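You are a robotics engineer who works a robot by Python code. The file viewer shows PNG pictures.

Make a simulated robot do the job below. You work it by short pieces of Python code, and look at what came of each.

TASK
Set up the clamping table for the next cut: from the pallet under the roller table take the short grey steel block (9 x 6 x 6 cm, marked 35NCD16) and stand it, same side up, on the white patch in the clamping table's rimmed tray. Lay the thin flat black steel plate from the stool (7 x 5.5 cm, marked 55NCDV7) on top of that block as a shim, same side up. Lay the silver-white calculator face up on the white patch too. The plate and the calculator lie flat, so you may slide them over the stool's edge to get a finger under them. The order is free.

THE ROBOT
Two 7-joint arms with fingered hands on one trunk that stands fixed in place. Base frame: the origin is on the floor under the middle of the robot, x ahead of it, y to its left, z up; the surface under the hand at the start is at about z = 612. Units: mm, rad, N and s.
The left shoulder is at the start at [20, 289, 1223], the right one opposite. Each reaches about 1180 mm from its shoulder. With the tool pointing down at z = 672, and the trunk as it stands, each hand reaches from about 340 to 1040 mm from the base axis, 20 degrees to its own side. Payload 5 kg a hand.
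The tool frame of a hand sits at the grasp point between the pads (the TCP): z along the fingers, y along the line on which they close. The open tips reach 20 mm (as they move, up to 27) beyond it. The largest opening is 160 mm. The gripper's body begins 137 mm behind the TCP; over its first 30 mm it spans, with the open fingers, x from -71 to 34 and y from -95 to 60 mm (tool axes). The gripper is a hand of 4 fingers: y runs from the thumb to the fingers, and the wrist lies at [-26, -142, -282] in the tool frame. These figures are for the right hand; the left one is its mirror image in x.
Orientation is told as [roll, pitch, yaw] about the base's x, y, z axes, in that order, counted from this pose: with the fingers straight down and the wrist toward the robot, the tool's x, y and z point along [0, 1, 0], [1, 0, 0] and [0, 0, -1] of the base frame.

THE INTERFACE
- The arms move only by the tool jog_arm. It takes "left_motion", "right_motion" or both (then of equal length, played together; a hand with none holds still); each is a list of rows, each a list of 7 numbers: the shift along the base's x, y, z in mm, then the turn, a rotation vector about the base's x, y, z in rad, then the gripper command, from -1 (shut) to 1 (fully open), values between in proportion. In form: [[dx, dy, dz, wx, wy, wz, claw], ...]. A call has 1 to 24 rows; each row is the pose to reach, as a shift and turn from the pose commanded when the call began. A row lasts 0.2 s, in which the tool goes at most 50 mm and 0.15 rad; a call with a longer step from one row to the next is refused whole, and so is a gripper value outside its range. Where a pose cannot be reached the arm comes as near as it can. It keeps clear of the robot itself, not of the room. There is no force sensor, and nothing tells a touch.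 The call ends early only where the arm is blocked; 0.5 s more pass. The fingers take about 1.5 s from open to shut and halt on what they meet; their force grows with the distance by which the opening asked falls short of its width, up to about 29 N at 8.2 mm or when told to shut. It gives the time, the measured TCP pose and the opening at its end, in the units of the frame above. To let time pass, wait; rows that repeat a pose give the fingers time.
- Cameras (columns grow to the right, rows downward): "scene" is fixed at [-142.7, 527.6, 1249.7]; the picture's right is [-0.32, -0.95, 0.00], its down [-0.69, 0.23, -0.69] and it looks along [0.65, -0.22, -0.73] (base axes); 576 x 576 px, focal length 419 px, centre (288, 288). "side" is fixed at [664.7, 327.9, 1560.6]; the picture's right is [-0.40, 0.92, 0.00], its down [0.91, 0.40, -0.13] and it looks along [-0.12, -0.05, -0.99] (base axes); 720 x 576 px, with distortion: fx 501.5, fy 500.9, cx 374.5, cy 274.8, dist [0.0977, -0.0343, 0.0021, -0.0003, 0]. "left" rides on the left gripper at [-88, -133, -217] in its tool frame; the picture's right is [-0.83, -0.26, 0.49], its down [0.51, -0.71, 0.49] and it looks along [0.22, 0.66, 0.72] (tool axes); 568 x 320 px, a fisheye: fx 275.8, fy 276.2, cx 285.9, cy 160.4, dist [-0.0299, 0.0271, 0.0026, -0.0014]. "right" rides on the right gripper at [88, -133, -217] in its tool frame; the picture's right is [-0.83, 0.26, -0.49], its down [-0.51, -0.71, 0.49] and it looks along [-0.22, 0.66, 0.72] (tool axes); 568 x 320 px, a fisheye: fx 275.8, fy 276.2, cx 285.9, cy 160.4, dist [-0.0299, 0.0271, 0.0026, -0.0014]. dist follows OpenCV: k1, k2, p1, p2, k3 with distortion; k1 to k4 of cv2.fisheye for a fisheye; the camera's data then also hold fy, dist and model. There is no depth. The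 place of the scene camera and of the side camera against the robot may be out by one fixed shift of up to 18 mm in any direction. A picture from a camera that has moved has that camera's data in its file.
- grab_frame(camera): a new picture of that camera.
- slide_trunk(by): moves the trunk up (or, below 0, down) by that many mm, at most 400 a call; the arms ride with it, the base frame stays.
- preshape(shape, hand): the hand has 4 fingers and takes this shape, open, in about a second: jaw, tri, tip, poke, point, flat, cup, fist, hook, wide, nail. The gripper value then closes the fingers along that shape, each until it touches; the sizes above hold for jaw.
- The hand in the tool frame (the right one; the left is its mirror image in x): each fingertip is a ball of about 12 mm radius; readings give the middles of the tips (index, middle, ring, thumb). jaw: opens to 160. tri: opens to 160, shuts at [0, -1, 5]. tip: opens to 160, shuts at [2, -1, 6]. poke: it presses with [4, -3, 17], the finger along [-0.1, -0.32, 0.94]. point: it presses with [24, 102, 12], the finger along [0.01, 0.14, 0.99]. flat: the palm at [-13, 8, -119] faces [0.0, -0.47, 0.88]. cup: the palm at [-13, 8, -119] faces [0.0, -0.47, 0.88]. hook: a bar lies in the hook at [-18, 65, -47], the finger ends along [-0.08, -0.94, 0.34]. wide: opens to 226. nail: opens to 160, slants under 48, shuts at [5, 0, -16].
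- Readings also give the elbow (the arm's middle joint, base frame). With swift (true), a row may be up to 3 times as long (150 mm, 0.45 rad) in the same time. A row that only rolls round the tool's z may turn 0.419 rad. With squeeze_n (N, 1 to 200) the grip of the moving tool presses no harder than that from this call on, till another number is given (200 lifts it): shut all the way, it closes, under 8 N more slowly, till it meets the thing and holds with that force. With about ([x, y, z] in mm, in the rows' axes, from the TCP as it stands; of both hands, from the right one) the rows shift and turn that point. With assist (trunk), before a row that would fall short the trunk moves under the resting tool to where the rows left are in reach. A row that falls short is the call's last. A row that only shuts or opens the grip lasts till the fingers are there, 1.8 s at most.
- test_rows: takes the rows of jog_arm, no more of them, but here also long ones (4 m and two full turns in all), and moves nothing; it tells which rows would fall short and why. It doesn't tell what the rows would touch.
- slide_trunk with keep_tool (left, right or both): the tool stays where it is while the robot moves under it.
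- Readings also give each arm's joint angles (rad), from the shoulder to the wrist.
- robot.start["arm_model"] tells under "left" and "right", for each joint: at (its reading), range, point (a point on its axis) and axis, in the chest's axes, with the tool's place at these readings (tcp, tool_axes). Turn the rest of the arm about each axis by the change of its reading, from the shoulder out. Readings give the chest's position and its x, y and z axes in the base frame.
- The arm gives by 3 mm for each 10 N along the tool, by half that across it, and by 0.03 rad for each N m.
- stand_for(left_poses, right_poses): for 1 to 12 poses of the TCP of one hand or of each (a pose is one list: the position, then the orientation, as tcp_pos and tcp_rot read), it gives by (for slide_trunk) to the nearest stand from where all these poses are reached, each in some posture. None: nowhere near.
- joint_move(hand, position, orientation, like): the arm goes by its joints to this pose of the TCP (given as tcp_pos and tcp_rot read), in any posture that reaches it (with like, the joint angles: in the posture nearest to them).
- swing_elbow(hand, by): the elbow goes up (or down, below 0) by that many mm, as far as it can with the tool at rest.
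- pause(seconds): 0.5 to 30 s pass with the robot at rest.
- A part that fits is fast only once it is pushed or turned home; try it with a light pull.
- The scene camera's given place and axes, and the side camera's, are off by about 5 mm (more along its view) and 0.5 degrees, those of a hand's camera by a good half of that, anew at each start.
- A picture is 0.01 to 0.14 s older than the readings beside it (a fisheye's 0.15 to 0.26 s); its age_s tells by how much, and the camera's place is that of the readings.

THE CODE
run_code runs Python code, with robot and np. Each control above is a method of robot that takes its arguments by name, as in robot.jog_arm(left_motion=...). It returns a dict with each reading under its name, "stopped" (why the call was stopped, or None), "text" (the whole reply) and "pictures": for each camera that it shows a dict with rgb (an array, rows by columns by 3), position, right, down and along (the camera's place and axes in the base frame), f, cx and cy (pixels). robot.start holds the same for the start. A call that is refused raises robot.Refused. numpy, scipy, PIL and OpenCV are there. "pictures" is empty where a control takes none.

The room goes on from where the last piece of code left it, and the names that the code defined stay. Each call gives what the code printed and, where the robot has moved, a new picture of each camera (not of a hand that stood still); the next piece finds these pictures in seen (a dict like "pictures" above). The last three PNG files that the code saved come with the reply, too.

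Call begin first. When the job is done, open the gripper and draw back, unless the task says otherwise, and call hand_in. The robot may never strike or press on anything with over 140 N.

Request:
begin()

```text
The code runs in /workdir/runs/start0.
clock: 0.0
left_tcp_pos: [643.0, 538.2, 810.9]
left_tcp_rot: [-0.002, 0.002, 0.0]
left_grip_width: 159.5
left_shape: jaw
left_fingertips: [[-11.7, 91.2, 5.1], [19.7, 91.7, 5.7], [48.3, 93.0, 0.1], [0.3, -93.0, 2.8]]
left_joint angles: [2.379, 0.59, -0.216, 1.895, -0.583, 0.232, -0.042]
left_elbow: [299.5, 545.2, 1465.1]
right_tcp_pos: [815.5, -57.6, 806.5]
right_tcp_rot: [0.0, 0.0, 0.0]
right_grip_width: 159.6
right_shape: jaw
right_fingertips: [[11.3, 90.9, 5.0], [-18.6, 91.2, 6.1], [-47.8, 92.8, -0.1], [-1.3, -92.8, 2.9]]
right_joint angles: [2.042, -0.052, 0.407, 1.464, 1.363, 0.415, -1.37]
right_elbow: [431.0, -251.1, 1398.5]
trunk travel left (down, up): [-225.0, 465.0]
chest position: [11.1, 3.8, 1222.0]
chest axes: [[1.0, 0.0, -0.0083], [0.0, 1.0, -0.003], [0.0083, 0.003, 1.0]]
at 0 s; pictures: scene, right, left, side
```

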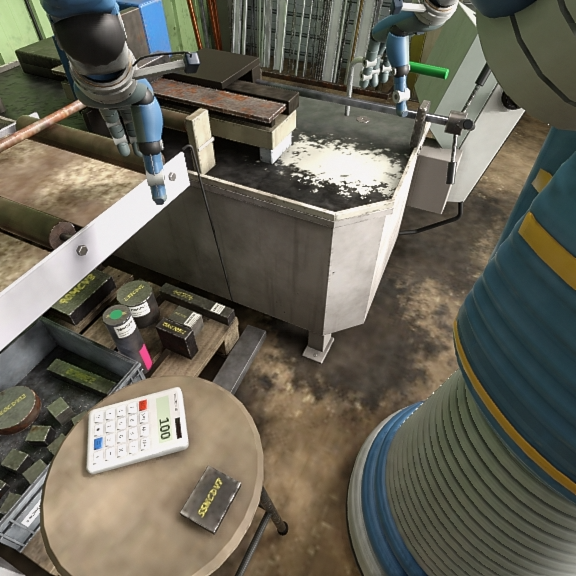

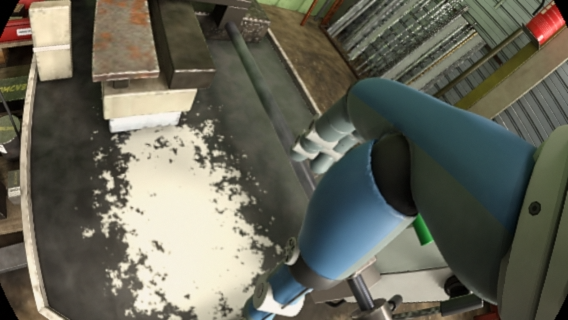

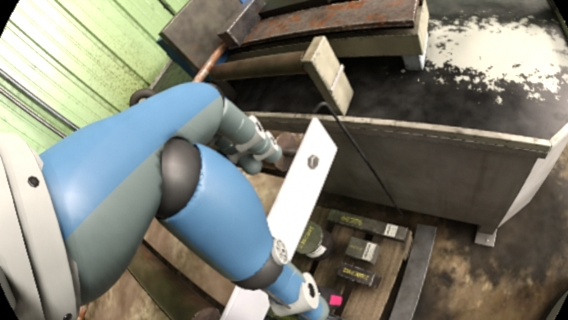

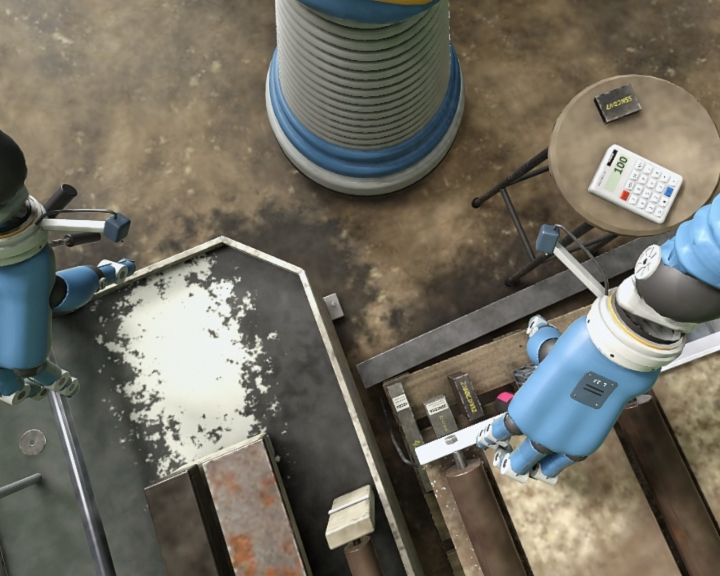

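```python
import json, cv2
from PIL import Image
print(robot.start.keys())
for k,v in robot.start['pictures'].items():
    print(k,{a:(b if a!='rgb' else b.shape) for a,b in v.items()})
print(robot.start['arm_model'])
print([m for m in dir(robot) if not m.startswith('_')])
P0=robot.start['pictures']
def crop(p,box,s,name):
    im=Image.fromarray(p['rgb']).crop(box); im=im.resize((im.width*s,im.height*s),Image.LANCZOS); im.save(name)
crop(P0['scene'],(0,240,288,576),4,'a.png')
crop(P0['side'],(360,340,560,520),6,'b.png')
crop(P0['left'],(270,180,450,320),6,'c.png')
```

```text
dict_keys(['stopped', 'text', 'clock', 'left_tcp_pos', 'left_tcp_rot', 'left_grip_width', 'left_shape', 'left_fingertips', 'left_joint angles', 'left_elbow', 'right_tcp_pos', 'right_tcp_rot', 'right_grip_width', 'right_shape', 'right_fingertips', 'right_joint angles', 'right_elbow', 'trunk travel left (down, up)', 'chest position', 'chest axes', 'pictures', 'arm_model'])
scene {'position': array([-142.7,  527.6, 1249.7]), 'right': array([-0.3226, -0.9465,  0.    ]), 'down': array([-0.6891,  0.2349, -0.6855]), 'along': array([ 0.6489, -0.2212, -0.728 ]), 'f': 418.6, 'cx': 288.0, 'cy': 288.0, 'age_s': 0.099, 'rgb': (576, 576, 3)}
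right {'position': array([ 682.1,   29.8, 1026.4]), 'right': array([ 0.2606, -0.8339,  0.4865]), 'down': array([-0.7091, -0.5073, -0.4897]), 'along': array([ 0.6552, -0.2174, -0.7236]), 'f': 275.8, 'cx': 285.9, 'cy': 160.4, 'fy': 276.2, 'dist': array([-0.0299,  0.0271,  0.0026, -0.0014]), 'model': 'fisheye', 'age_s': 0.24, 'rgb': (320, 568, 3)}
left {'position': array([ 510.2,  449.5, 1029.8]), 'right': array([-0.2594, -0.835 , -0.4853]), 'down': array([-0.7102,  0.5055, -0.49  ]), 'along': array([ 0.6544,  0.2176, -0.7241]), 'f': 275.8, 'cx': 285.9, 'cy': 160.4, 'fy': 276.2, 'dist': array([-0.0299,  0.0271,  0.0026, -0.0014]), 'model': 'fisheye', 'age_s': 0.237, 'rgb': (320, 568, 3)}
side {'position': array([ 664.7,  327.9, 1560.6]), 'right': array([-0.4008,  0.9162,  0.    ]), 'down': array([ 0.9083,  0.3973, -0.1309]), 'along': array([-0.1199, -0.0525, -0.9914]), 'f': 501.5, 'cx': 374.5, 'cy': 274.8, 'fy': 500.9, 'dist': array([ 0.0977, -0.0343,  0.0021, -0.0003,  0.    ]), 'model': 'radial', 'age_s': 0.121, 'rgb': (576, 720, 3)}
{'left': {'at': [2.37958, 0.59044, -0.21712, 1.89525, -0.58311, 0.23248, -0.04276], 'range': [[-1.15192, 2.96706], [-0.40143, 2.56563], [-2.56563, 2.56563], [0.03491, 2.51327], [-2.86234, 2.86234], [-2.00713, 2.00713], [-3.00197, 3.00197]], 'point': [[9.8, 204.5, 1.7], [9.8, 285.3, 1.9], [86.1, 359.8, 83.4], [285.9, 539.7, 247.4], [366.4, 559.3, 138.9], [483.2, 557.9, -116.4], [517.0, 558.1, -159.8]], 'axis': [[0.0, -1.0, -0.003], [-0.7292, -0.0021, 0.6843], [-0.5685, -0.5548, -0.6075], [-0.5291, 0.812, -0.2465], [-0.4159, 0.0051, 0.9094], [0.0344, -0.9992, 0.0213], [-0.6141, -0.0043, 0.7892]], 'slides': [False, False, False, False, False, False, False], 'tcp': [630.0, 532.9, -396.2], 'tool_axes': [[-0.0007, 1.0, 0.0049], [0.9999, 0.0006, 0.0155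], [0.0155, 0.0049, -0.9999]]}, 'right': {'at': [2.04256, -0.05236, 0.40579, 1.46451, 1.36363, 0.41521, -1.36939], 'range': [[-1.15192, 2.96706], [-0.40143, 2.56563], [-2.56563, 2.56563], [0.03491, 2.51327], [-2.86234, 2.86234], [-2.00713, 2.00713], [-3.00197, 3.00197]], 'point': [[9.9, -212.0, 0.4], [9.9, -292.8, 0.1], [128.7, -286.0, 62.0], [420.0, -256.2, 178.0], [514.8, -203.1, 95.2], [654.5, -90.9, -120.9], [688.2, -90.6, -164.3]], 'axis': [[0.0, -1.0, -0.003], [0.4619, 0.0027, -0.887], [0.8857, 0.051, 0.4614], [-0.225, 0.9165, 0.3307], [0.4976, 0.3999, -0.7697], [-0.7735, -0.1969, -0.6024], [0.6136, 0.0049, -0.7896]], 'slides': [False, False, False, False, False, False, False], 'tcp': [801.1, -62.8, -400.5], 'tool_axes': [[-0.0005, 1.0, 0.0058], [0.9999, 0.0004, 0.0149], [0.0149, 0.0058, -0.9999]]}}
['Refused', 'start']
at 0 s; pictures: a.png, b.png, c.png
```

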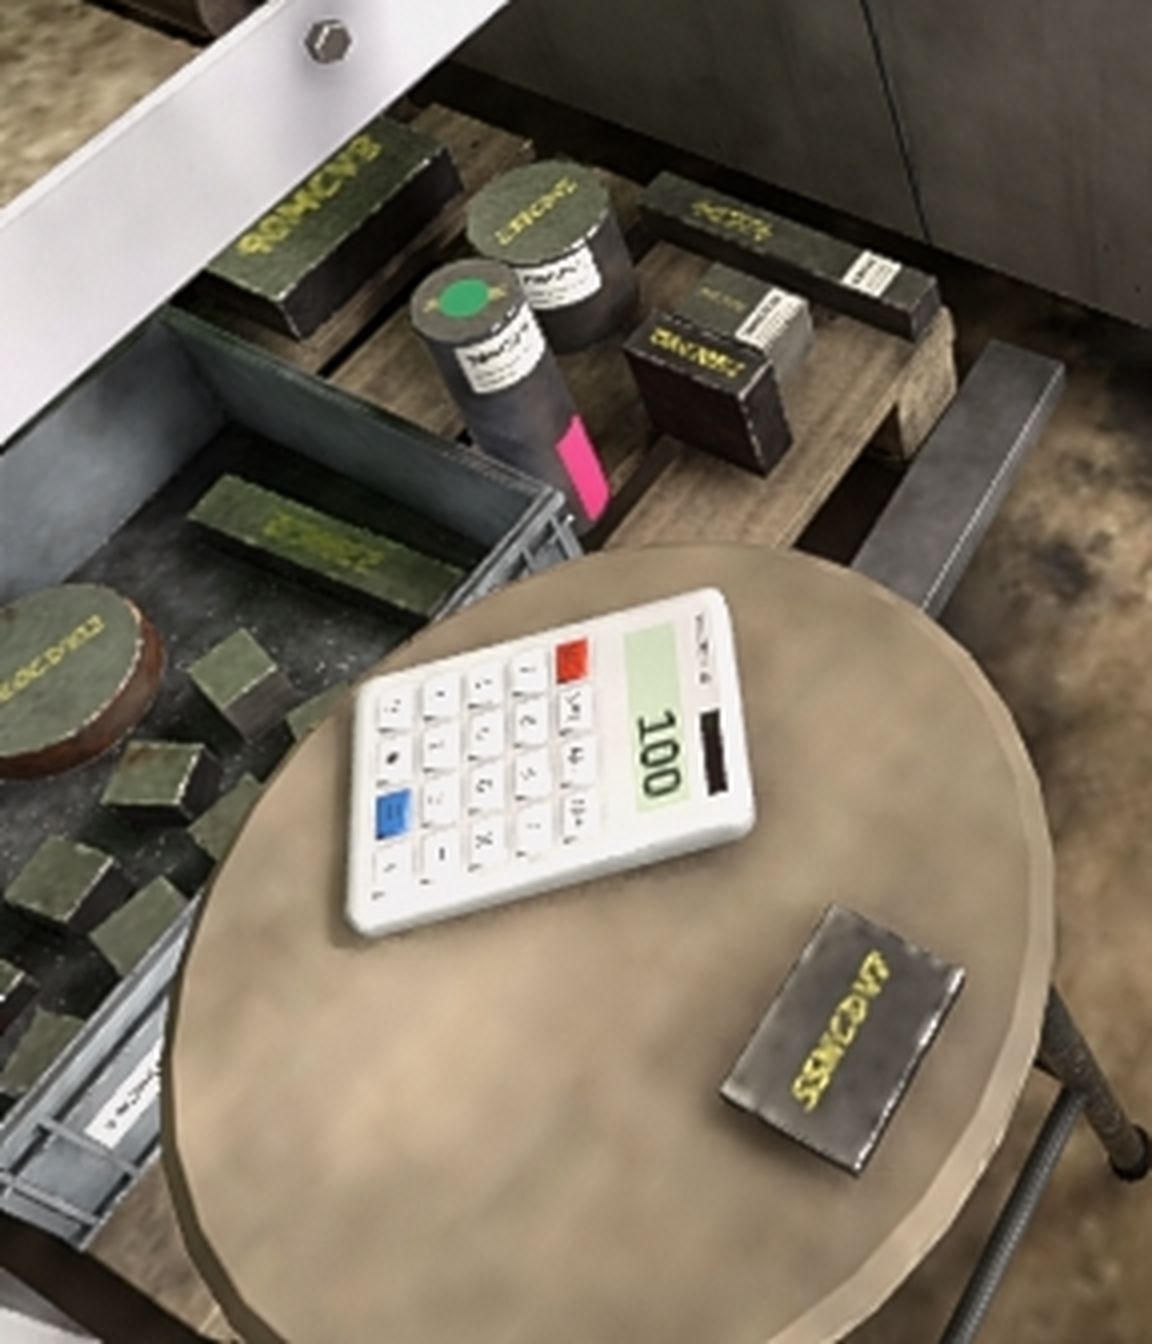

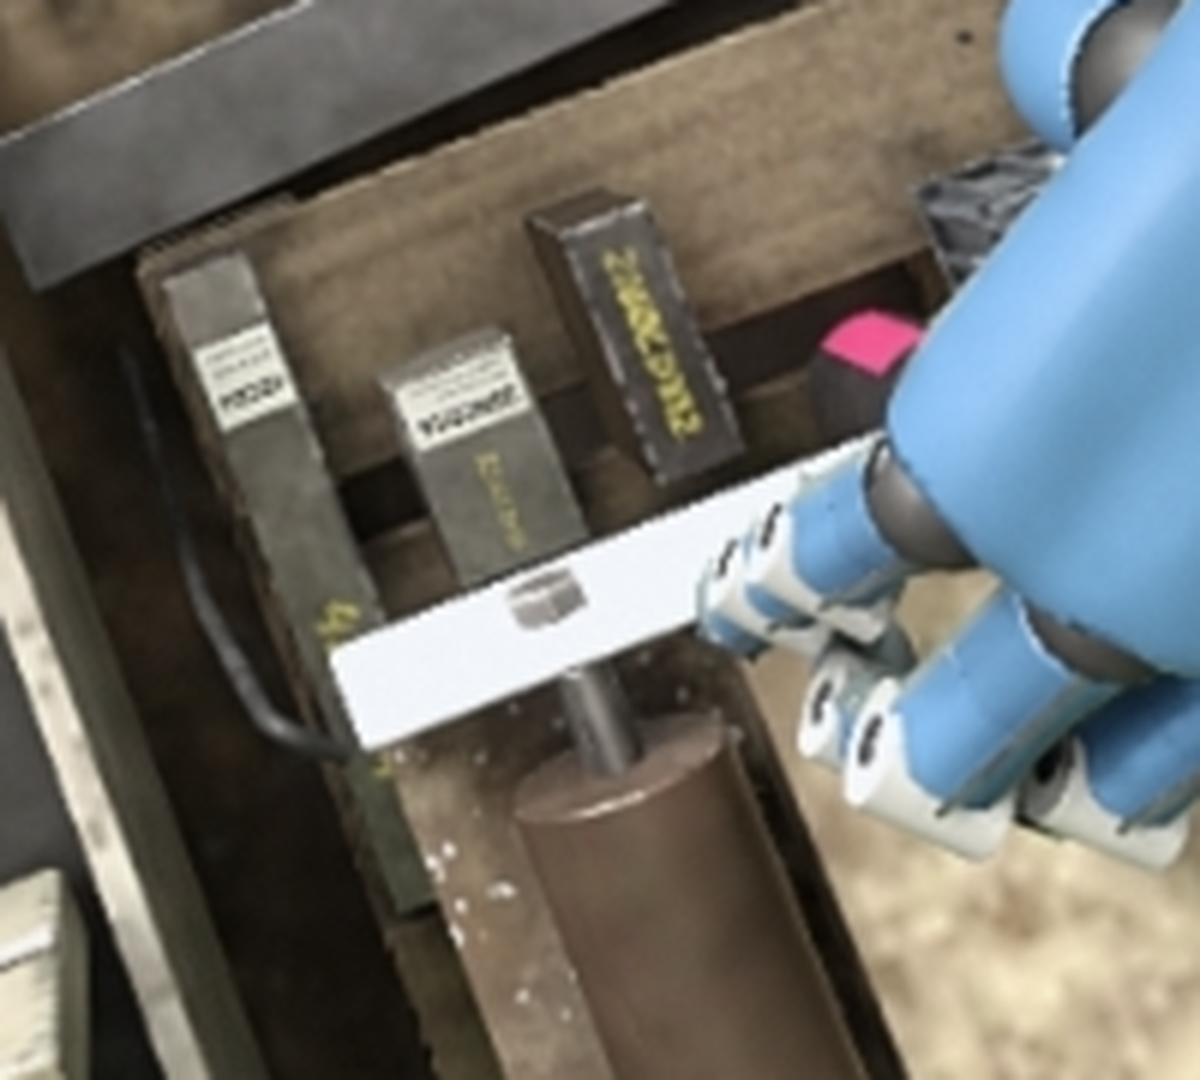

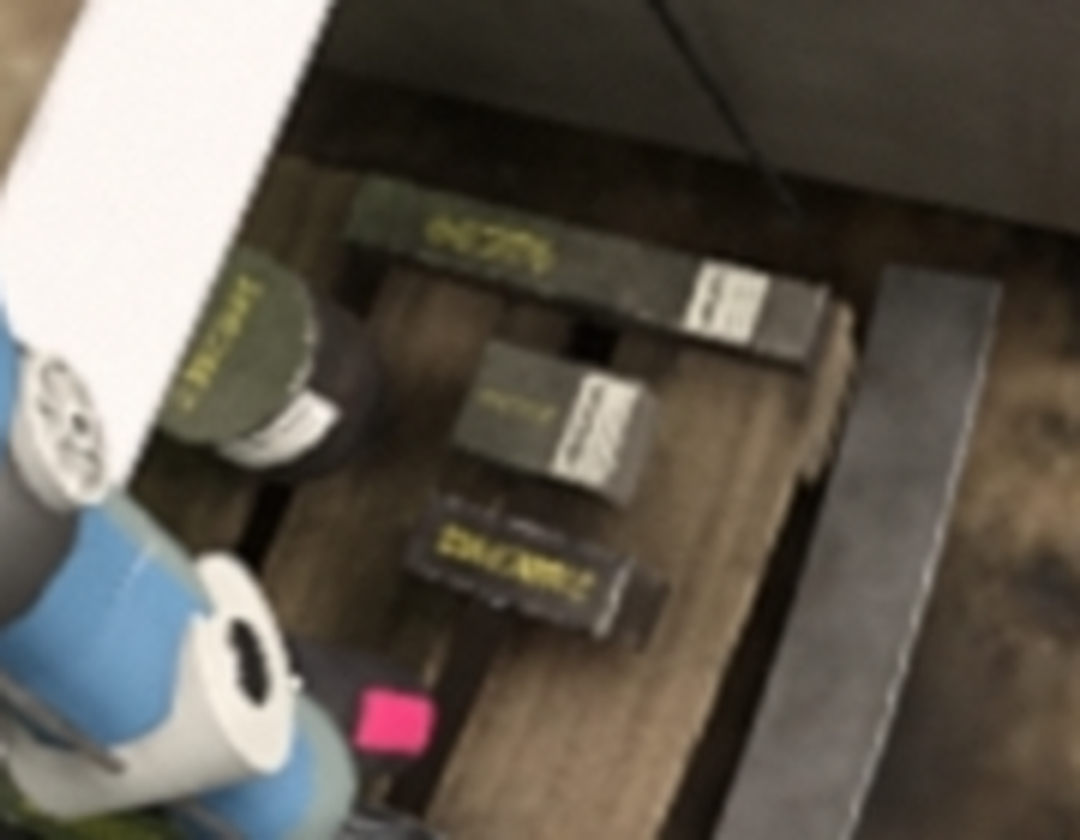

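```python
from scipy.spatial.transform import Rotation as Rot
np.set_printoptions(precision=1,suppress=True,linewidth=150)
def Kof(p): return np.array([[p['f'],0,p['cx']],[0,p.get('fy',p['f']),p['cy']],[0,0,1.]])
def Rof(p): return np.array([p['right'],p['down'],p['along']],float).T
def ray(p,u,v):
    pt=np.array([[[u,v]]],float)
    if p.get('model')=='fisheye': n=cv2.fisheye.undistortPoints(pt,Kof(p),np.array(p['dist'],float))[0,0]
    elif p.get('model')=='radial': n=cv2.undistortPoints(pt,Kof(p),np.array(p['dist'],float))[0,0]
    else: n=[(u-p['cx'])/p['f'],(v-p['cy'])/p['f']]
    d=Rof(p)@np.array([n[0],n[1],1.]); return np.array(p['position'],float),d/np.linalg.norm(d)
def proj(p,X):
    X=np.atleast_2d(np.array(X,float)); c=(X-p['position'])@Rof(p)
    if p.get('model')=='fisheye':
        r=np.hypot(c[:,0],c[:,1]); th=np.arctan2(r,c[:,2]); k=p['dist']
        td=th*(1+k[0]*th**2+k[1]*th**4+k[2]*th**6+k[3]*th**8)
        return np.c_[p['f']*td*c[:,0]/r+p['cx'],p['fy']*td*c[:,1]/r+p['cy']]
    d=np.array(p['dist'],float) if 'dist' in p else np.zeros(5)
    return cv2.projectPoints(c,np.zeros(3),np.zeros(3),Kof(p),d)[0][:,0]
def onz(p,u,v,z):
    o,d=ray(p,u,v); return o+d*(z-o[2])/d[2]
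def tri(*obs):
    A=np.zeros((3,3));b=np.zeros(3);rs=[]
    for p,u,v in obs:
        o,d=ray(p,u,v);M=np.eye(3)-np.outer(d,d);A+=M;b+=M@o;rs.append((o,M))
    X=np.linalg.solve(A,b); return X,np.array([np.linalg.norm(M@(X-o)) for o,M in rs])
def crop(p,box,s,name,grid=None,pts=None,gain=1):
    from PIL import ImageDraw
    a=p['rgb']
    if gain!=1: a=(255*(a/255.)**(1/gain)).astype(np.uint8)
    im=Image.fromarray(a).crop(box); im=im.resize((im.width*s,im.height*s),Image.BICUBIC)
    d=ImageDraw.Draw(im)
    if grid:
        for u in range(-(-box[0]//grid)*grid,box[2],grid):
            x=(u-box[0]+.5)*s; d.line([x,0,x,8],fill='red'); d.text((x+2,8),str(u),fill='red')
        for v in range(-(-box[1]//grid)*grid,box[3],grid):
            y=(v-box[1]+.5)*s; d.line([0,y,8,y],fill='red'); d.text((10,y-5),str(v),fill='red')
    if pts is not None:
        for u,v in proj(p,pts):
            x=(u-box[0]+.5)*s;y=(v-box[1]+.5)*s; d.ellipse([x-2,y-2,x+2,y+2],fill='cyan')
    im.save(name)
def un(box,s,x,y): return (box[0]+x/s-.5,box[1]+y/s-.5)
sc,sd,lf,rt=P0['scene'],P0['side'],P0['left'],P0['right']
A=lambda x,y:(sc,*un((0,240),4,x,y)); B=lambda x,y:(sd,*un((360,340),6,x,y)); C=lambda x,y:(lf,*un((270,180),6,x,y))
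print('blk near -y',tri(A(806,300),B(393,388),C(646,386)))
print('blk near +y',tri(B(510,338),C(608,492)))
print('blk far -y',tri(A(716,262),C(492,342)))
print('black top near +y',tri(A(748,391),B(643,200),C(600,635)))
print('black top near -y',tri(A(772,360),B(560,236),C(630,562)))
print('black top far +y',tri(A(625,348),B(745,447)))
print('bar top near +y',tri(A(914,312),B(248,255),C(805,362)))
print('bar top near -y',tri(A(940,278),B(168,288),C(828,288)))
print('rail top end',tri((sc,183,152),B(370,750),(lf,316,117)))
print('rail bottom end',tri((sc,191,184),B(332,655),(lf,338,150)))
crop(sd,(540,60,720,250),6,'a.png',grid=20)
crop(sc,(150,60,480,260),4,'b.png',grid=20)
crop(sd,(40,220,400,576),3,'c.png',grid=20)
```

```text
blk near -y (array([762.3, 514.1, 212.8]), array([1.1, 2.4, 3.1]))
blk near +y (array([719.9, 550.6, 227.8]), array([1.8, 1.8]))
blk far -y (array([829.6, 577.9, 208.1]), array([0.8, 0.8]))
black top near +y (array([645.4, 573.6, 265.4]), array([2.6, 2.4, 4.8]))
black top near -y (array([673.3, 549.9, 257.9]), array([0.7, 3.3, 3.6]))
black top far +y (array([719.5, 651. , 257. ]), array([1.4, 1.4]))
bar top near +y (array([736.9, 435.4, 195.4]), array([1.9, 2.1, 3.7]))
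bar top near -y (array([764.3, 407.6, 197.3]), array([2.7, 2.4, 4.2]))
rail top end (array([807.2, 467.9, 747.3]), array([0.8, 0.5, 1. ]))
rail bottom end (array([803. , 465. , 660.1]), array([1.1, 1.2, 2.3]))
at 0 s; pictures: a.png, b.png, c.png
```

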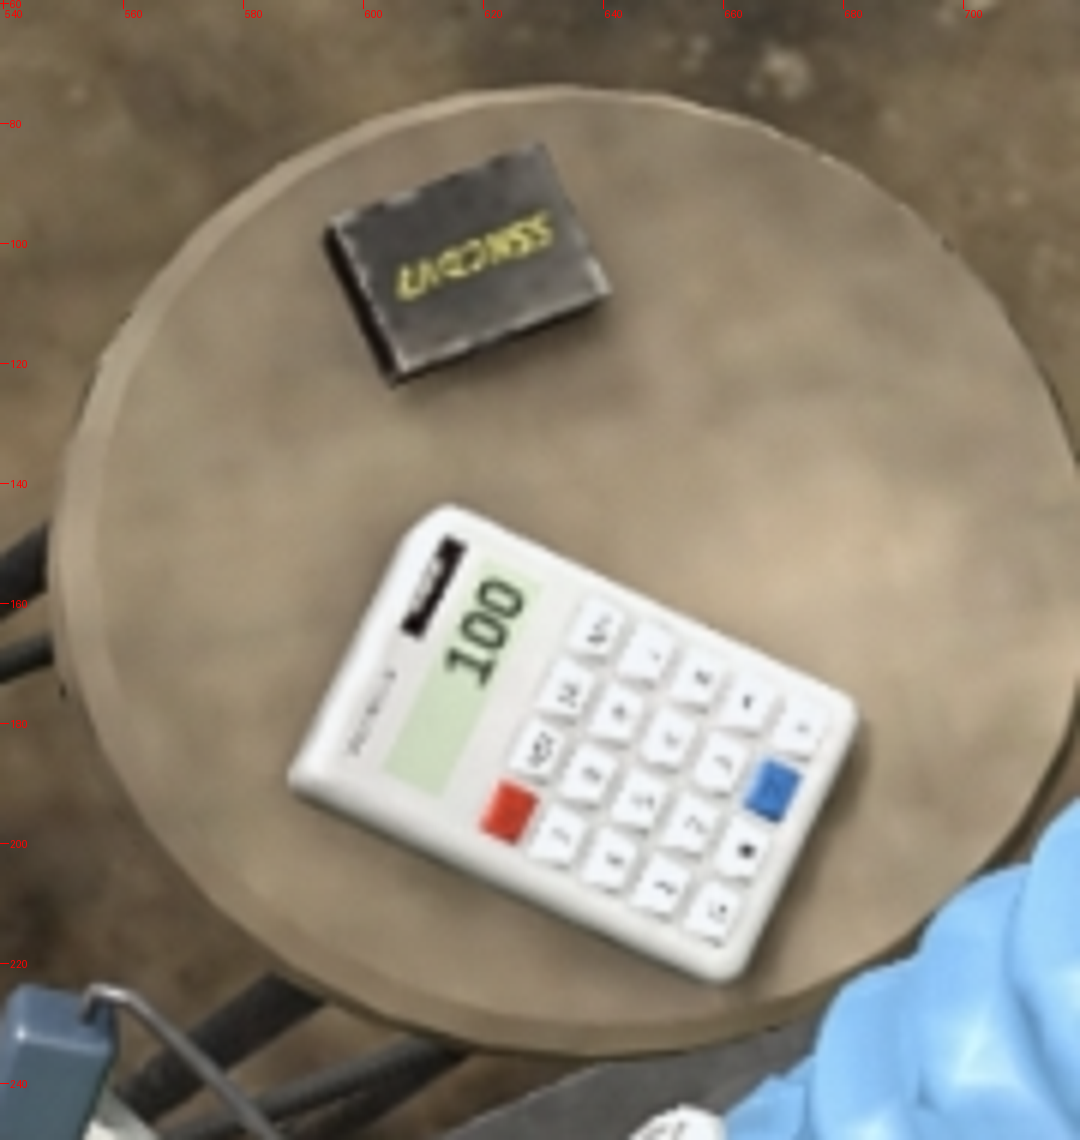

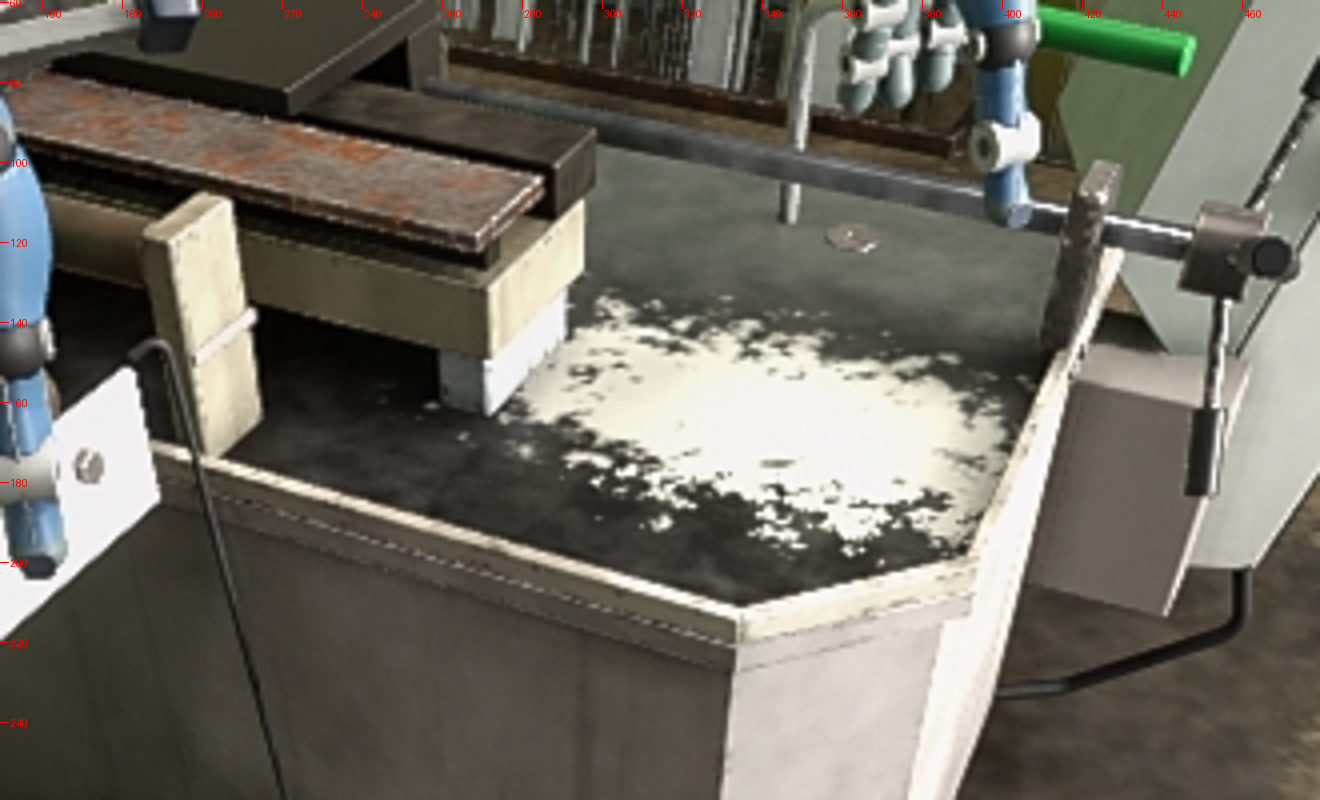

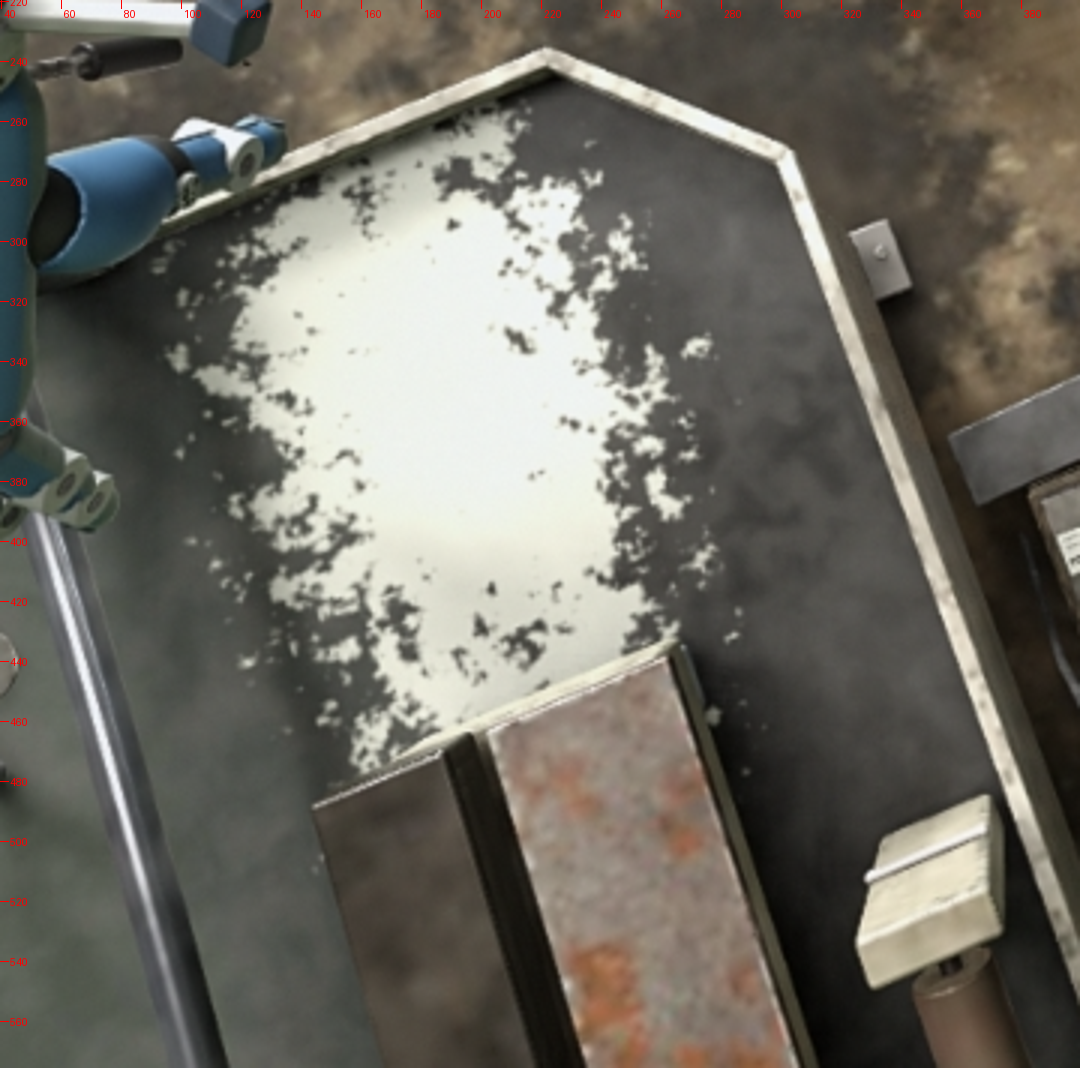

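```python
S1=lambda x,y:(sd,*un((540,60),6,x,y)); S2=lambda x,y:(sc,*un((150,60),4,x,y)); S3=lambda x,y:(sd,*un((40,220),3,x,y))
print('plate');
for a,b in [((836,905),(397,372)),((965,967),(333,222)),((858,1166),(541,143)),((722,1092),(611,290))]: print(tri(A(*a),S1(*b)))
print('calc keys')
for a,b in [((571,660),(509,812)),((393,815),(772,790)),((392,758),(746,850)),((714,752),(434,587))]: print(tri(A(*a),S1(*b)))
print('rim',tri(S2(738,612),S3(788,152)),tri(S2(975,557),S3(546,55)))
print('rusty',tri(S2(478,245),S3(668,658)),tri(S2(545,175),S3(490,735)))
print('washer',tri(S2(850,234),(sd,33,441)))
print('post',tri(S2(205,195),S3(875,988)))
def topmap(p,z,xr,yr,s,name,pts=None,gain=1,step=50):
    # x up, y left
    from PIL import ImageDraw
    xs=np.arange(xr[1],xr[0],-1/s); ys=np.arange(yr[1],yr[0],-1/s)
    X,Y=np.meshgrid(xs,ys,indexing='ij'); uv=proj(p,np.c_[X.ravel(),Y.ravel(),np.full(X.size,z)]).reshape(*X.shape,2).astype(np.float32)
    a=cv2.remap(p['rgb'],uv[...,0],uv[...,1],cv2.INTER_CUBIC)
    if gain!=1: a=(255*(a/255.)**(1/gain)).astype(np.uint8)
    im=Image.fromarray(a); d=ImageDraw.Draw(im)
    for x in range(-(-xr[0]//step)*step,xr[1],step):
        for y in range(-(-yr[0]//step)*step,yr[1],step):
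            u,v=(yr[1]-y)*s,(xr[1]-x)*s; d.line([u-3,v,u+3,v],fill='red');d.line([u,v-3,u,v+3],fill='red')
        d.text((0,(xr[1]-x)*s),str(x),fill='red')
    for y in range(-(-yr[0]//step)*step,yr[1],step): d.text(((yr[1]-y)*s,0),str(y),fill='red')
    if pts is not None:
        for q in pts:
            u,v=(yr[1]-q[1])*s,(xr[1]-q[0])*s; d.ellipse([u-2,v-2,u+2,v+2],fill='cyan')
    if name: im.save(name)
    return im
topmap(sd,612,(400,1150),(-250,500),1.4,'a.png')
topmap(sd,212,(450,1000),(300,850),2,'b.png')
topmap(sc,747,(200,1000),(300,1100),1.2,'c.png')
```

```text
plate
(array([108.8, 562.4, 635.7]), array([0.4, 0.4]))
(array([ 72.2, 524.6, 638.8]), array([0.5, 0.5]))
(array([ 23.6, 573.5, 638.7]), array([1.1, 1.1]))
(array([ 60. , 611.4, 637.6]), array([0.6, 0.6]))
calc keys
(array([232.6, 641.7, 643.9]), array([0.5, 0.5]))
(array([193.2, 711.9, 638.6]), array([0.1, 0.1]))
(array([215.1, 710.8, 640.8]), array([0.1, 0.1]))
(array([175.4, 594.5, 646.1]), array([0.1, 0.1]))
rim (array([599.8, 155.4, 641.3]), array([2.1, 2.1])) (array([604.1,  -6.2, 641.8]), array([1.5, 1.5]))
rusty (array([867.3, 232.4, 761. ]), array([2.4, 2.4])) (array([930.1, 167.6, 771.6]), array([0.6, 0.6]))
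washer (array([1050.2, -138.3,  634.9]), array([3.5, 3.5]))
post (array([957.9, 390.1, 777.7]), array([1.8, 1.8]))
at 0 s; pictures: a.png, b.png, c.png
```

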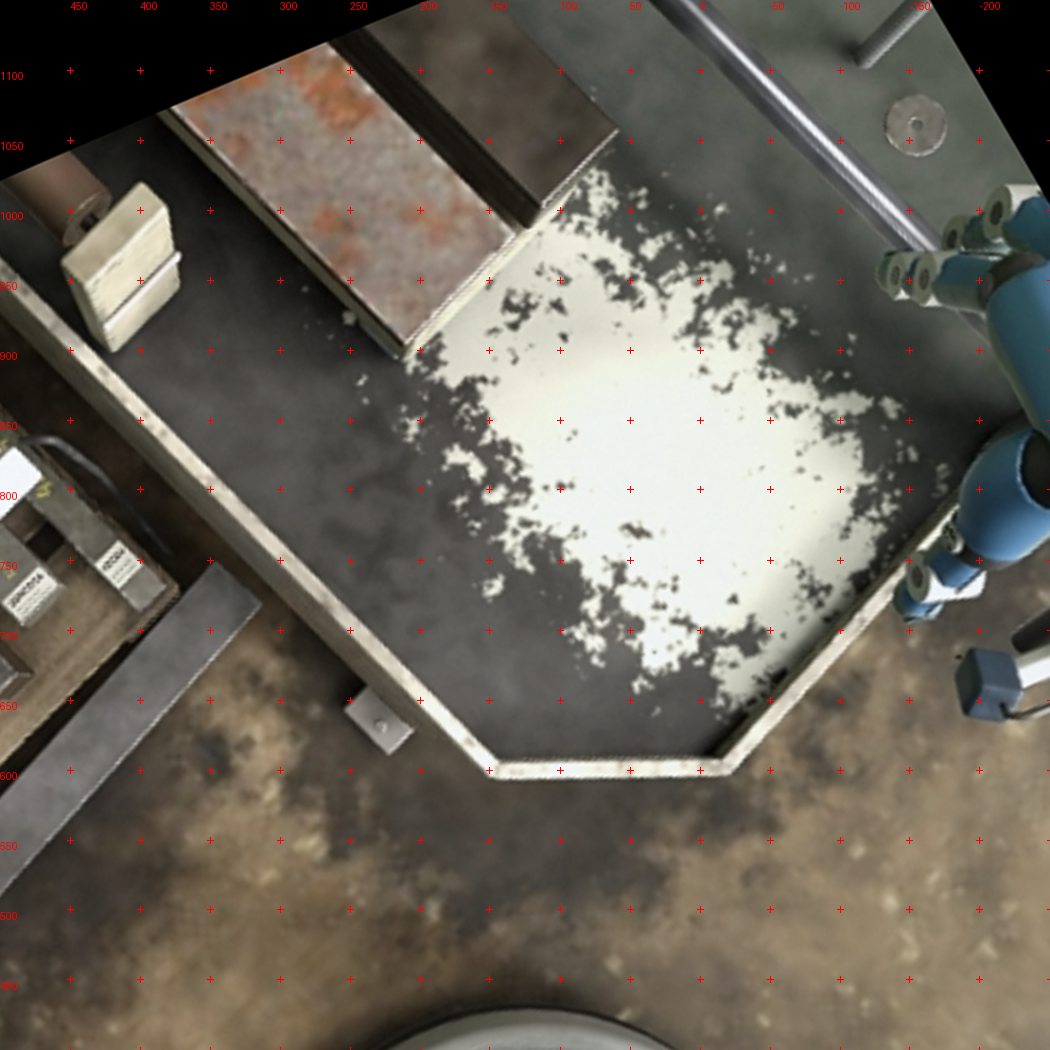

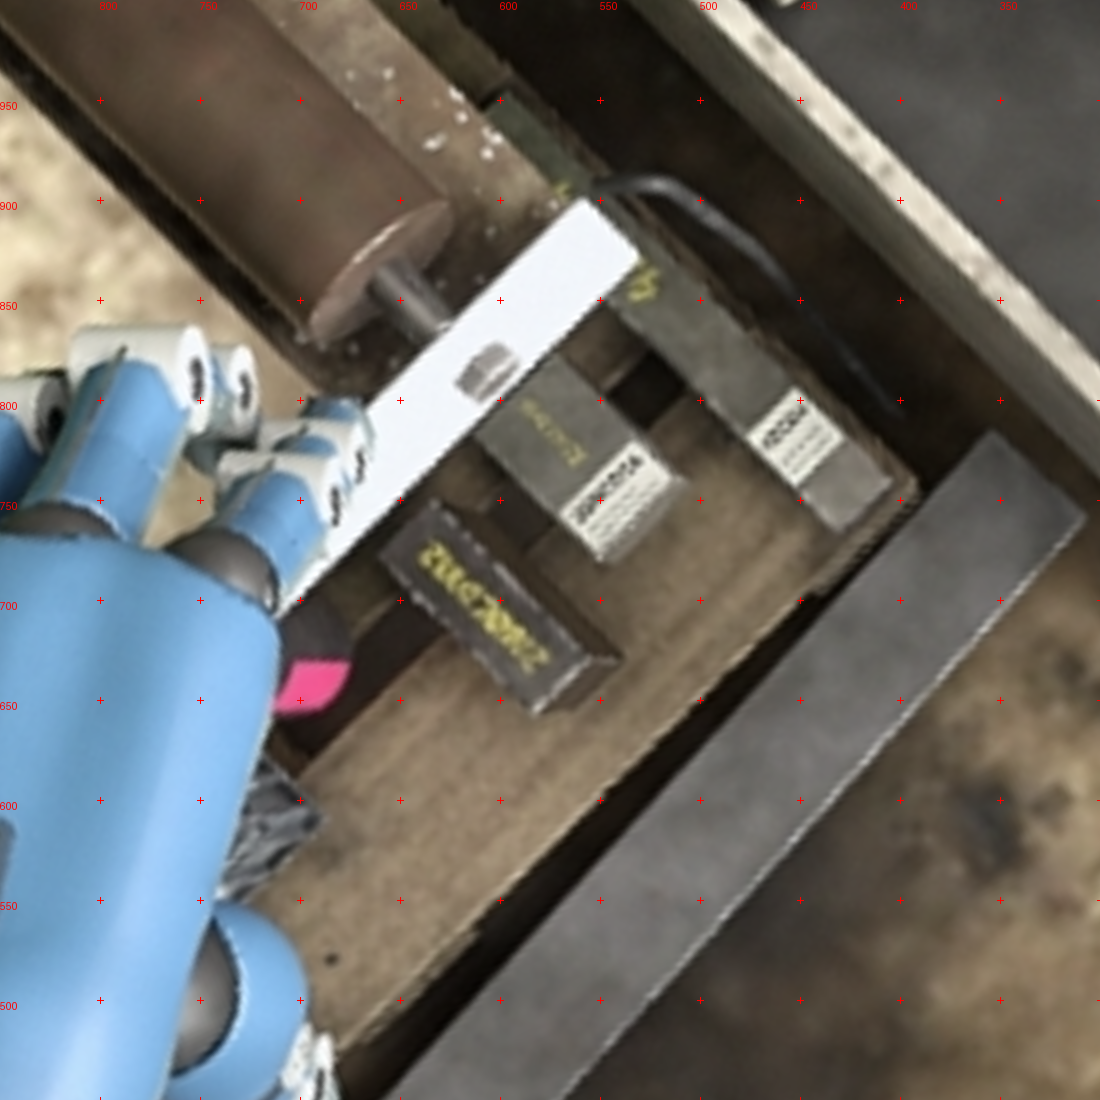

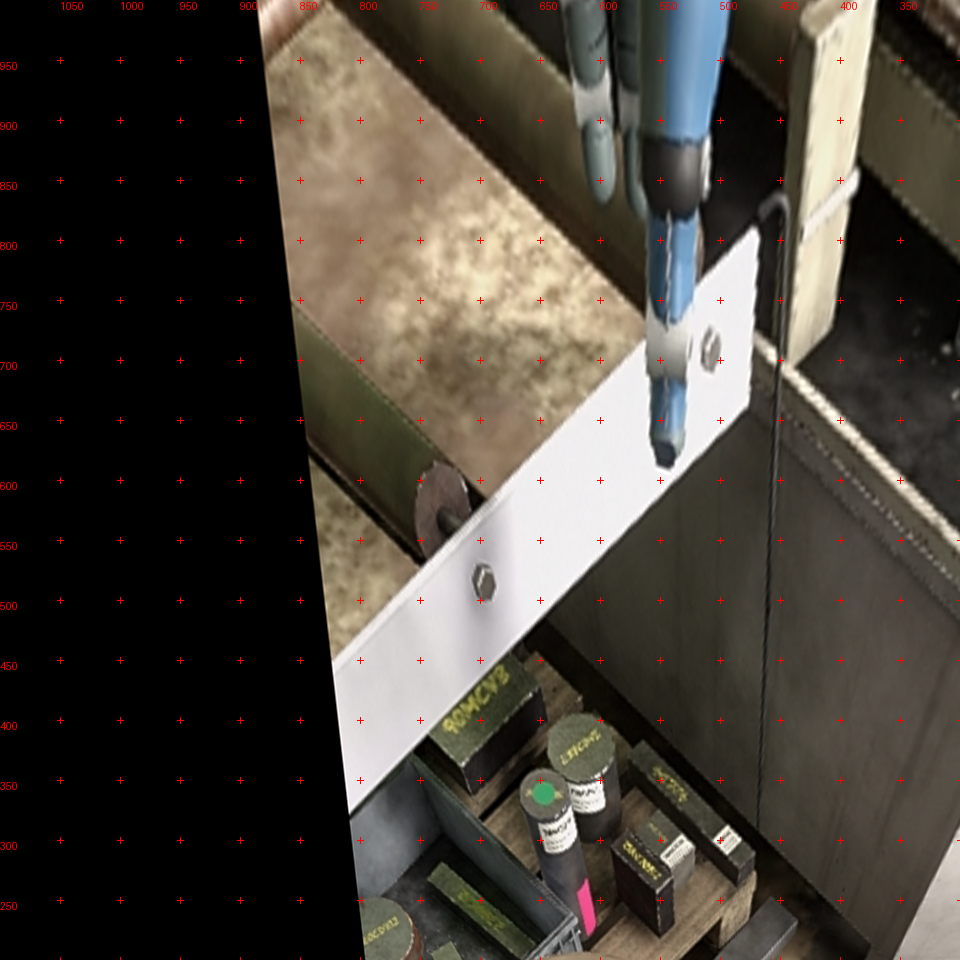

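```python
import time
R0=np.array([[0,1,0],[1,0,0],[0,0,-1.]]).T
def RR(rpy): return Rot.from_euler('xyz',rpy).as_matrix()@R0
def rpy(R): return Rot.from_matrix(R@R0.T).as_euler('xyz')
ST=dict(robot.start)
CMD={h:[np.array(ST[h+'_tcp_pos'],float),RR(ST[h+'_tcp_rot']),1.0] for h in('left','right')}
def upd(r):
    for k,v in r.items():
        if k!='pictures': ST[k]=v
    return r
def show(h='left'):
    print(h,'t',ST['clock'],'pos',np.array(ST[h+'_tcp_pos']),'rot',ST[h+'_tcp_rot'],'w',ST[h+'_grip_width'],'stop',ST['stopped'],'| cmd',CMD[h][0],np.round(rpy(CMD[h][1]),3).tolist())
    print('   q',ST[h+'_joint angles'],'elbow',ST[h+'_elbow'],'chest',ST['chest position'],'tips',ST[h+'_fingertips'])
def sync(h):
    CMD[h][0]=np.array(ST[h+'_tcp_pos'],float); CMD[h][1]=RR(ST[h+'_tcp_rot'])
def mkrows(h,p,R,g,v,w,smooth=True):
    p0,Ra,g0=CMD[h]; dp=p-p0; rv=Rot.from_matrix(R@Ra.T).as_rotvec()
    n=max(1,int(np.ceil(max(np.linalg.norm(dp)/v,np.linalg.norm(rv)/w))))
    if smooth and n>=3:
        wts=np.array([.3,.7]+[1]*(n-2)+[.7,.3])
    else: wts=np.ones(n)
    s=np.cumsum(wts)/wts.sum()
    return dp,rv,s
def go(h,p=None,o=None,g=None,v=35,w=0.1,d=None,quiet=False,**kw):
    p0,Ra,g0=CMD[h]
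    p=p0.copy() if p is None else np.array(p,float)
    if d is not None: p=p+np.array(d,float)
    R=Ra if o is None else (np.array(o) if np.shape(o)==(3,3) else RR(o))
    g=g0 if g is None else g
    dp,rv,s=mkrows(h,p,R,g,v,w)
    s0=0
    for i in range(0,len(s),24):
        ss=s[i:i+24]
        rows=[[*(dp*(x-s0)),*(rv*(x-s0)),g] for x in ss]
        r=upd(robot.jog_arm(**{h+'_motion':[[float(a) for a in q] for q in rows]},**kw))
        s0=ss[-1]
        CMD[h]=[p0+dp*s0,Rot.from_rotvec(rv*s0).as_matrix()@Ra,g]
        if r['stopped']:
            print('STOPPED',r['stopped'],r['text']); sync(h); show(h); raise RuntimeError('stopped')
    if not quiet: show(h)
    return r
def test(h,way):
    p0,Ra,g=CMD[h]; rows=[]
    for p,o in way:
        R=np.array(o) if np.shape(o)==(3,3) else RR(o)
        rows.append([float(x) for x in [*(np.array(p)-p0),*Rot.from_matrix(R@Ra.T).as_rotvec(),g]])
    r=robot.test_rows(**{h+'_motion':rows}); print(r['text']); return r
def trunk(by,**kw):
    r=upd(robot.slide_trunk(by=by,**kw))
    print(r['stopped'],r['trunk travel left (down, up)'])
    for h in CMD: sync(h)
    return r
def ab(p): return np.array([(p[0]+p[1])/2**.5,(p[1]-p[0])/2**.5,*p[2:]])
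def xy(a,b,z): return np.array([(a-b)/2**.5,(a+b)/2**.5,z])
test('right',[((815,-58,1000),(0,0,0)),((520,-380,1080),(0,0,0))])
print(robot.stand_for(left_poses=[[778,565,185,0,0,0.785]])['text'])
print(robot.stand_for(left_poses=[[778,565,185,0,-0.3,0.785]])['text'])
print(robot.stand_for(left_poses=[[778,565,185,0,0,-0.785]])['text'])
go('right',(815,-58,1000))
```

```text
every row is in reach
right fingertips at the last pose, as now bent (base frame): [[608.0, -370.0, 1078.0], [609.0, -400.0, 1077.0], [610.0, -429.0, 1083.0], [424.0, -381.0, 1080.0]]
by: None
by: None
by: None
right t 3.1 pos [ 810.9  -59.4 1002.5] rot [0.0, 0.0, 0.0] w 159.7 stop None | cmd [ 815.  -58. 1000.] [0.0, 0.0, 0.0]
   q [2.286, 0.093, 0.592, 1.513, 1.768, 0.607, -1.857] elbow [376.1, -309.2, 1495.2] chest [9.3, 3.3, 1221.9] tips [[11.3, 90.9, 5.0], [-18.6, 91.2, 6.1], [-47.8, 92.8, -0.1], [-1.3, -92.8, 2.9]]
at 3 s; pictures: scene, right, side
```

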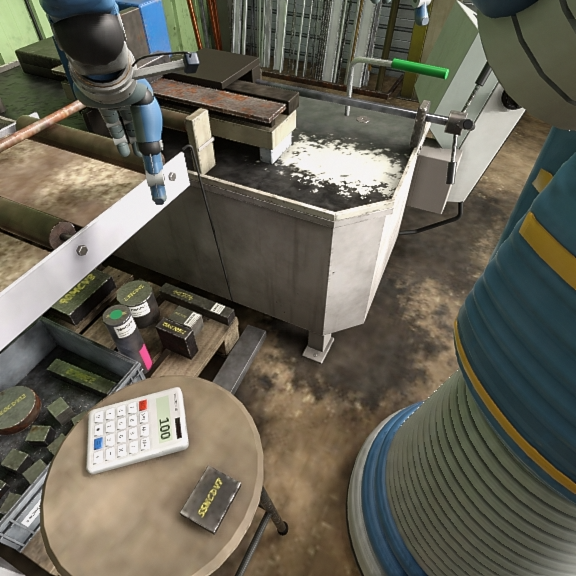

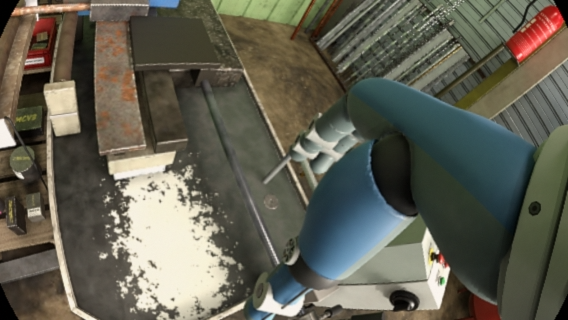

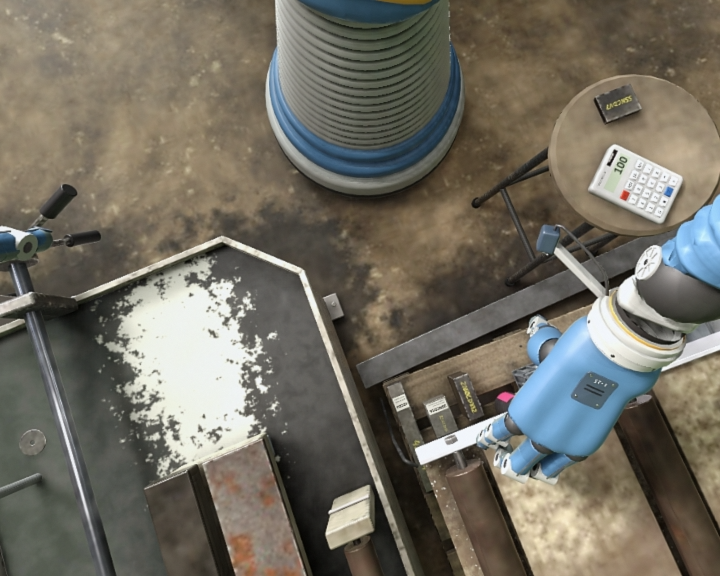

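```python
AM=robot.start['arm_model']
def fk(h,q,chest=None,axes=None):
    m=AM[h]; R=np.eye(3); t=np.zeros(3); pts=[]
    for i in range(7):
        P=np.array(m['point'][i]);a=np.array(m['axis'][i]);a=a/np.linalg.norm(a)
        pts.append(R@P+t)
        Ri=Rot.from_rotvec(a*(q[i]-m['at'][i])).as_matrix()
        t=t+R@(P-Ri@P); R=R@Ri
    c=np.array(ST['chest position'] if chest is None else chest); Ax=np.array(ST['chest axes'] if axes is None else axes).T
    return c+Ax@(R@np.array(m['tcp'])+t), Ax@R@np.array(m['tool_axes']).T, np.array(pts)@Ax.T+c
for h in('left','right'):
    p,R,pts=fk(h,ST[h+'_joint angles']); print(p,ST[h+'_tcp_pos'],np.round(rpy(R),3).tolist(),pts[3],ST[h+'_elbow'])
for z in (185,215,260):
  for pit in (0,-0.2,-0.35,-0.5,-0.7):
    print(z,pit,[robot.stand_for(left_poses=[[778,565,z,0,pit,yw]])['by'] for yw in (0.4,0.785)])
test('left',[((778,565,185),(0,-0.35,0.785))])
```

```text
[637.  535.4 819.2] [642.7, 538.5, 810.8] [0.001, -0.007, 0.001] [ 296.9  544.6 1464.9] [297.0, 543.0, 1465.0]
[ 802.6  -61.8 1008.6] [810.9, -59.4, 1002.5] [0.004, -0.006, 0.0] [ 375.4 -311.8 1494.4] [376.1, -309.2, 1495.2]
185 0 [None, None]
185 -0.2 [None, None]
185 -0.35 [None, None]
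185 -0.5 [None, None]
185 -0.7 [None, None]
215 0 [None, None]
215 -0.2 [None, None]
215 -0.35 [None, None]
215 -0.5 [None, None]
215 -0.7 [None, None]
260 0 [-200.0, None]
260 -0.2 [-200.0, -200.0]
260 -0.35 [-200.0, -200.0]
260 -0.5 [-200.0, -200.0]
260 -0.7 [None, None]
left hand would fall short: row 1 (row 1: the arm is stretched; short by 151.0 mm and 0.192 rad; the last pose is in reach with the trunk moved by -200.0 mm; with assist the robot looks for a place from which the rows are in reach)
left fingertips at the last pose, as now bent (base frame): [[847.0, 618.0, 214.0], [826.0, 640.0, 214.0], [805.0, 659.0, 220.0], [716.0, 503.0, 153.0]]
at 3 s; pictures: scene, side
```

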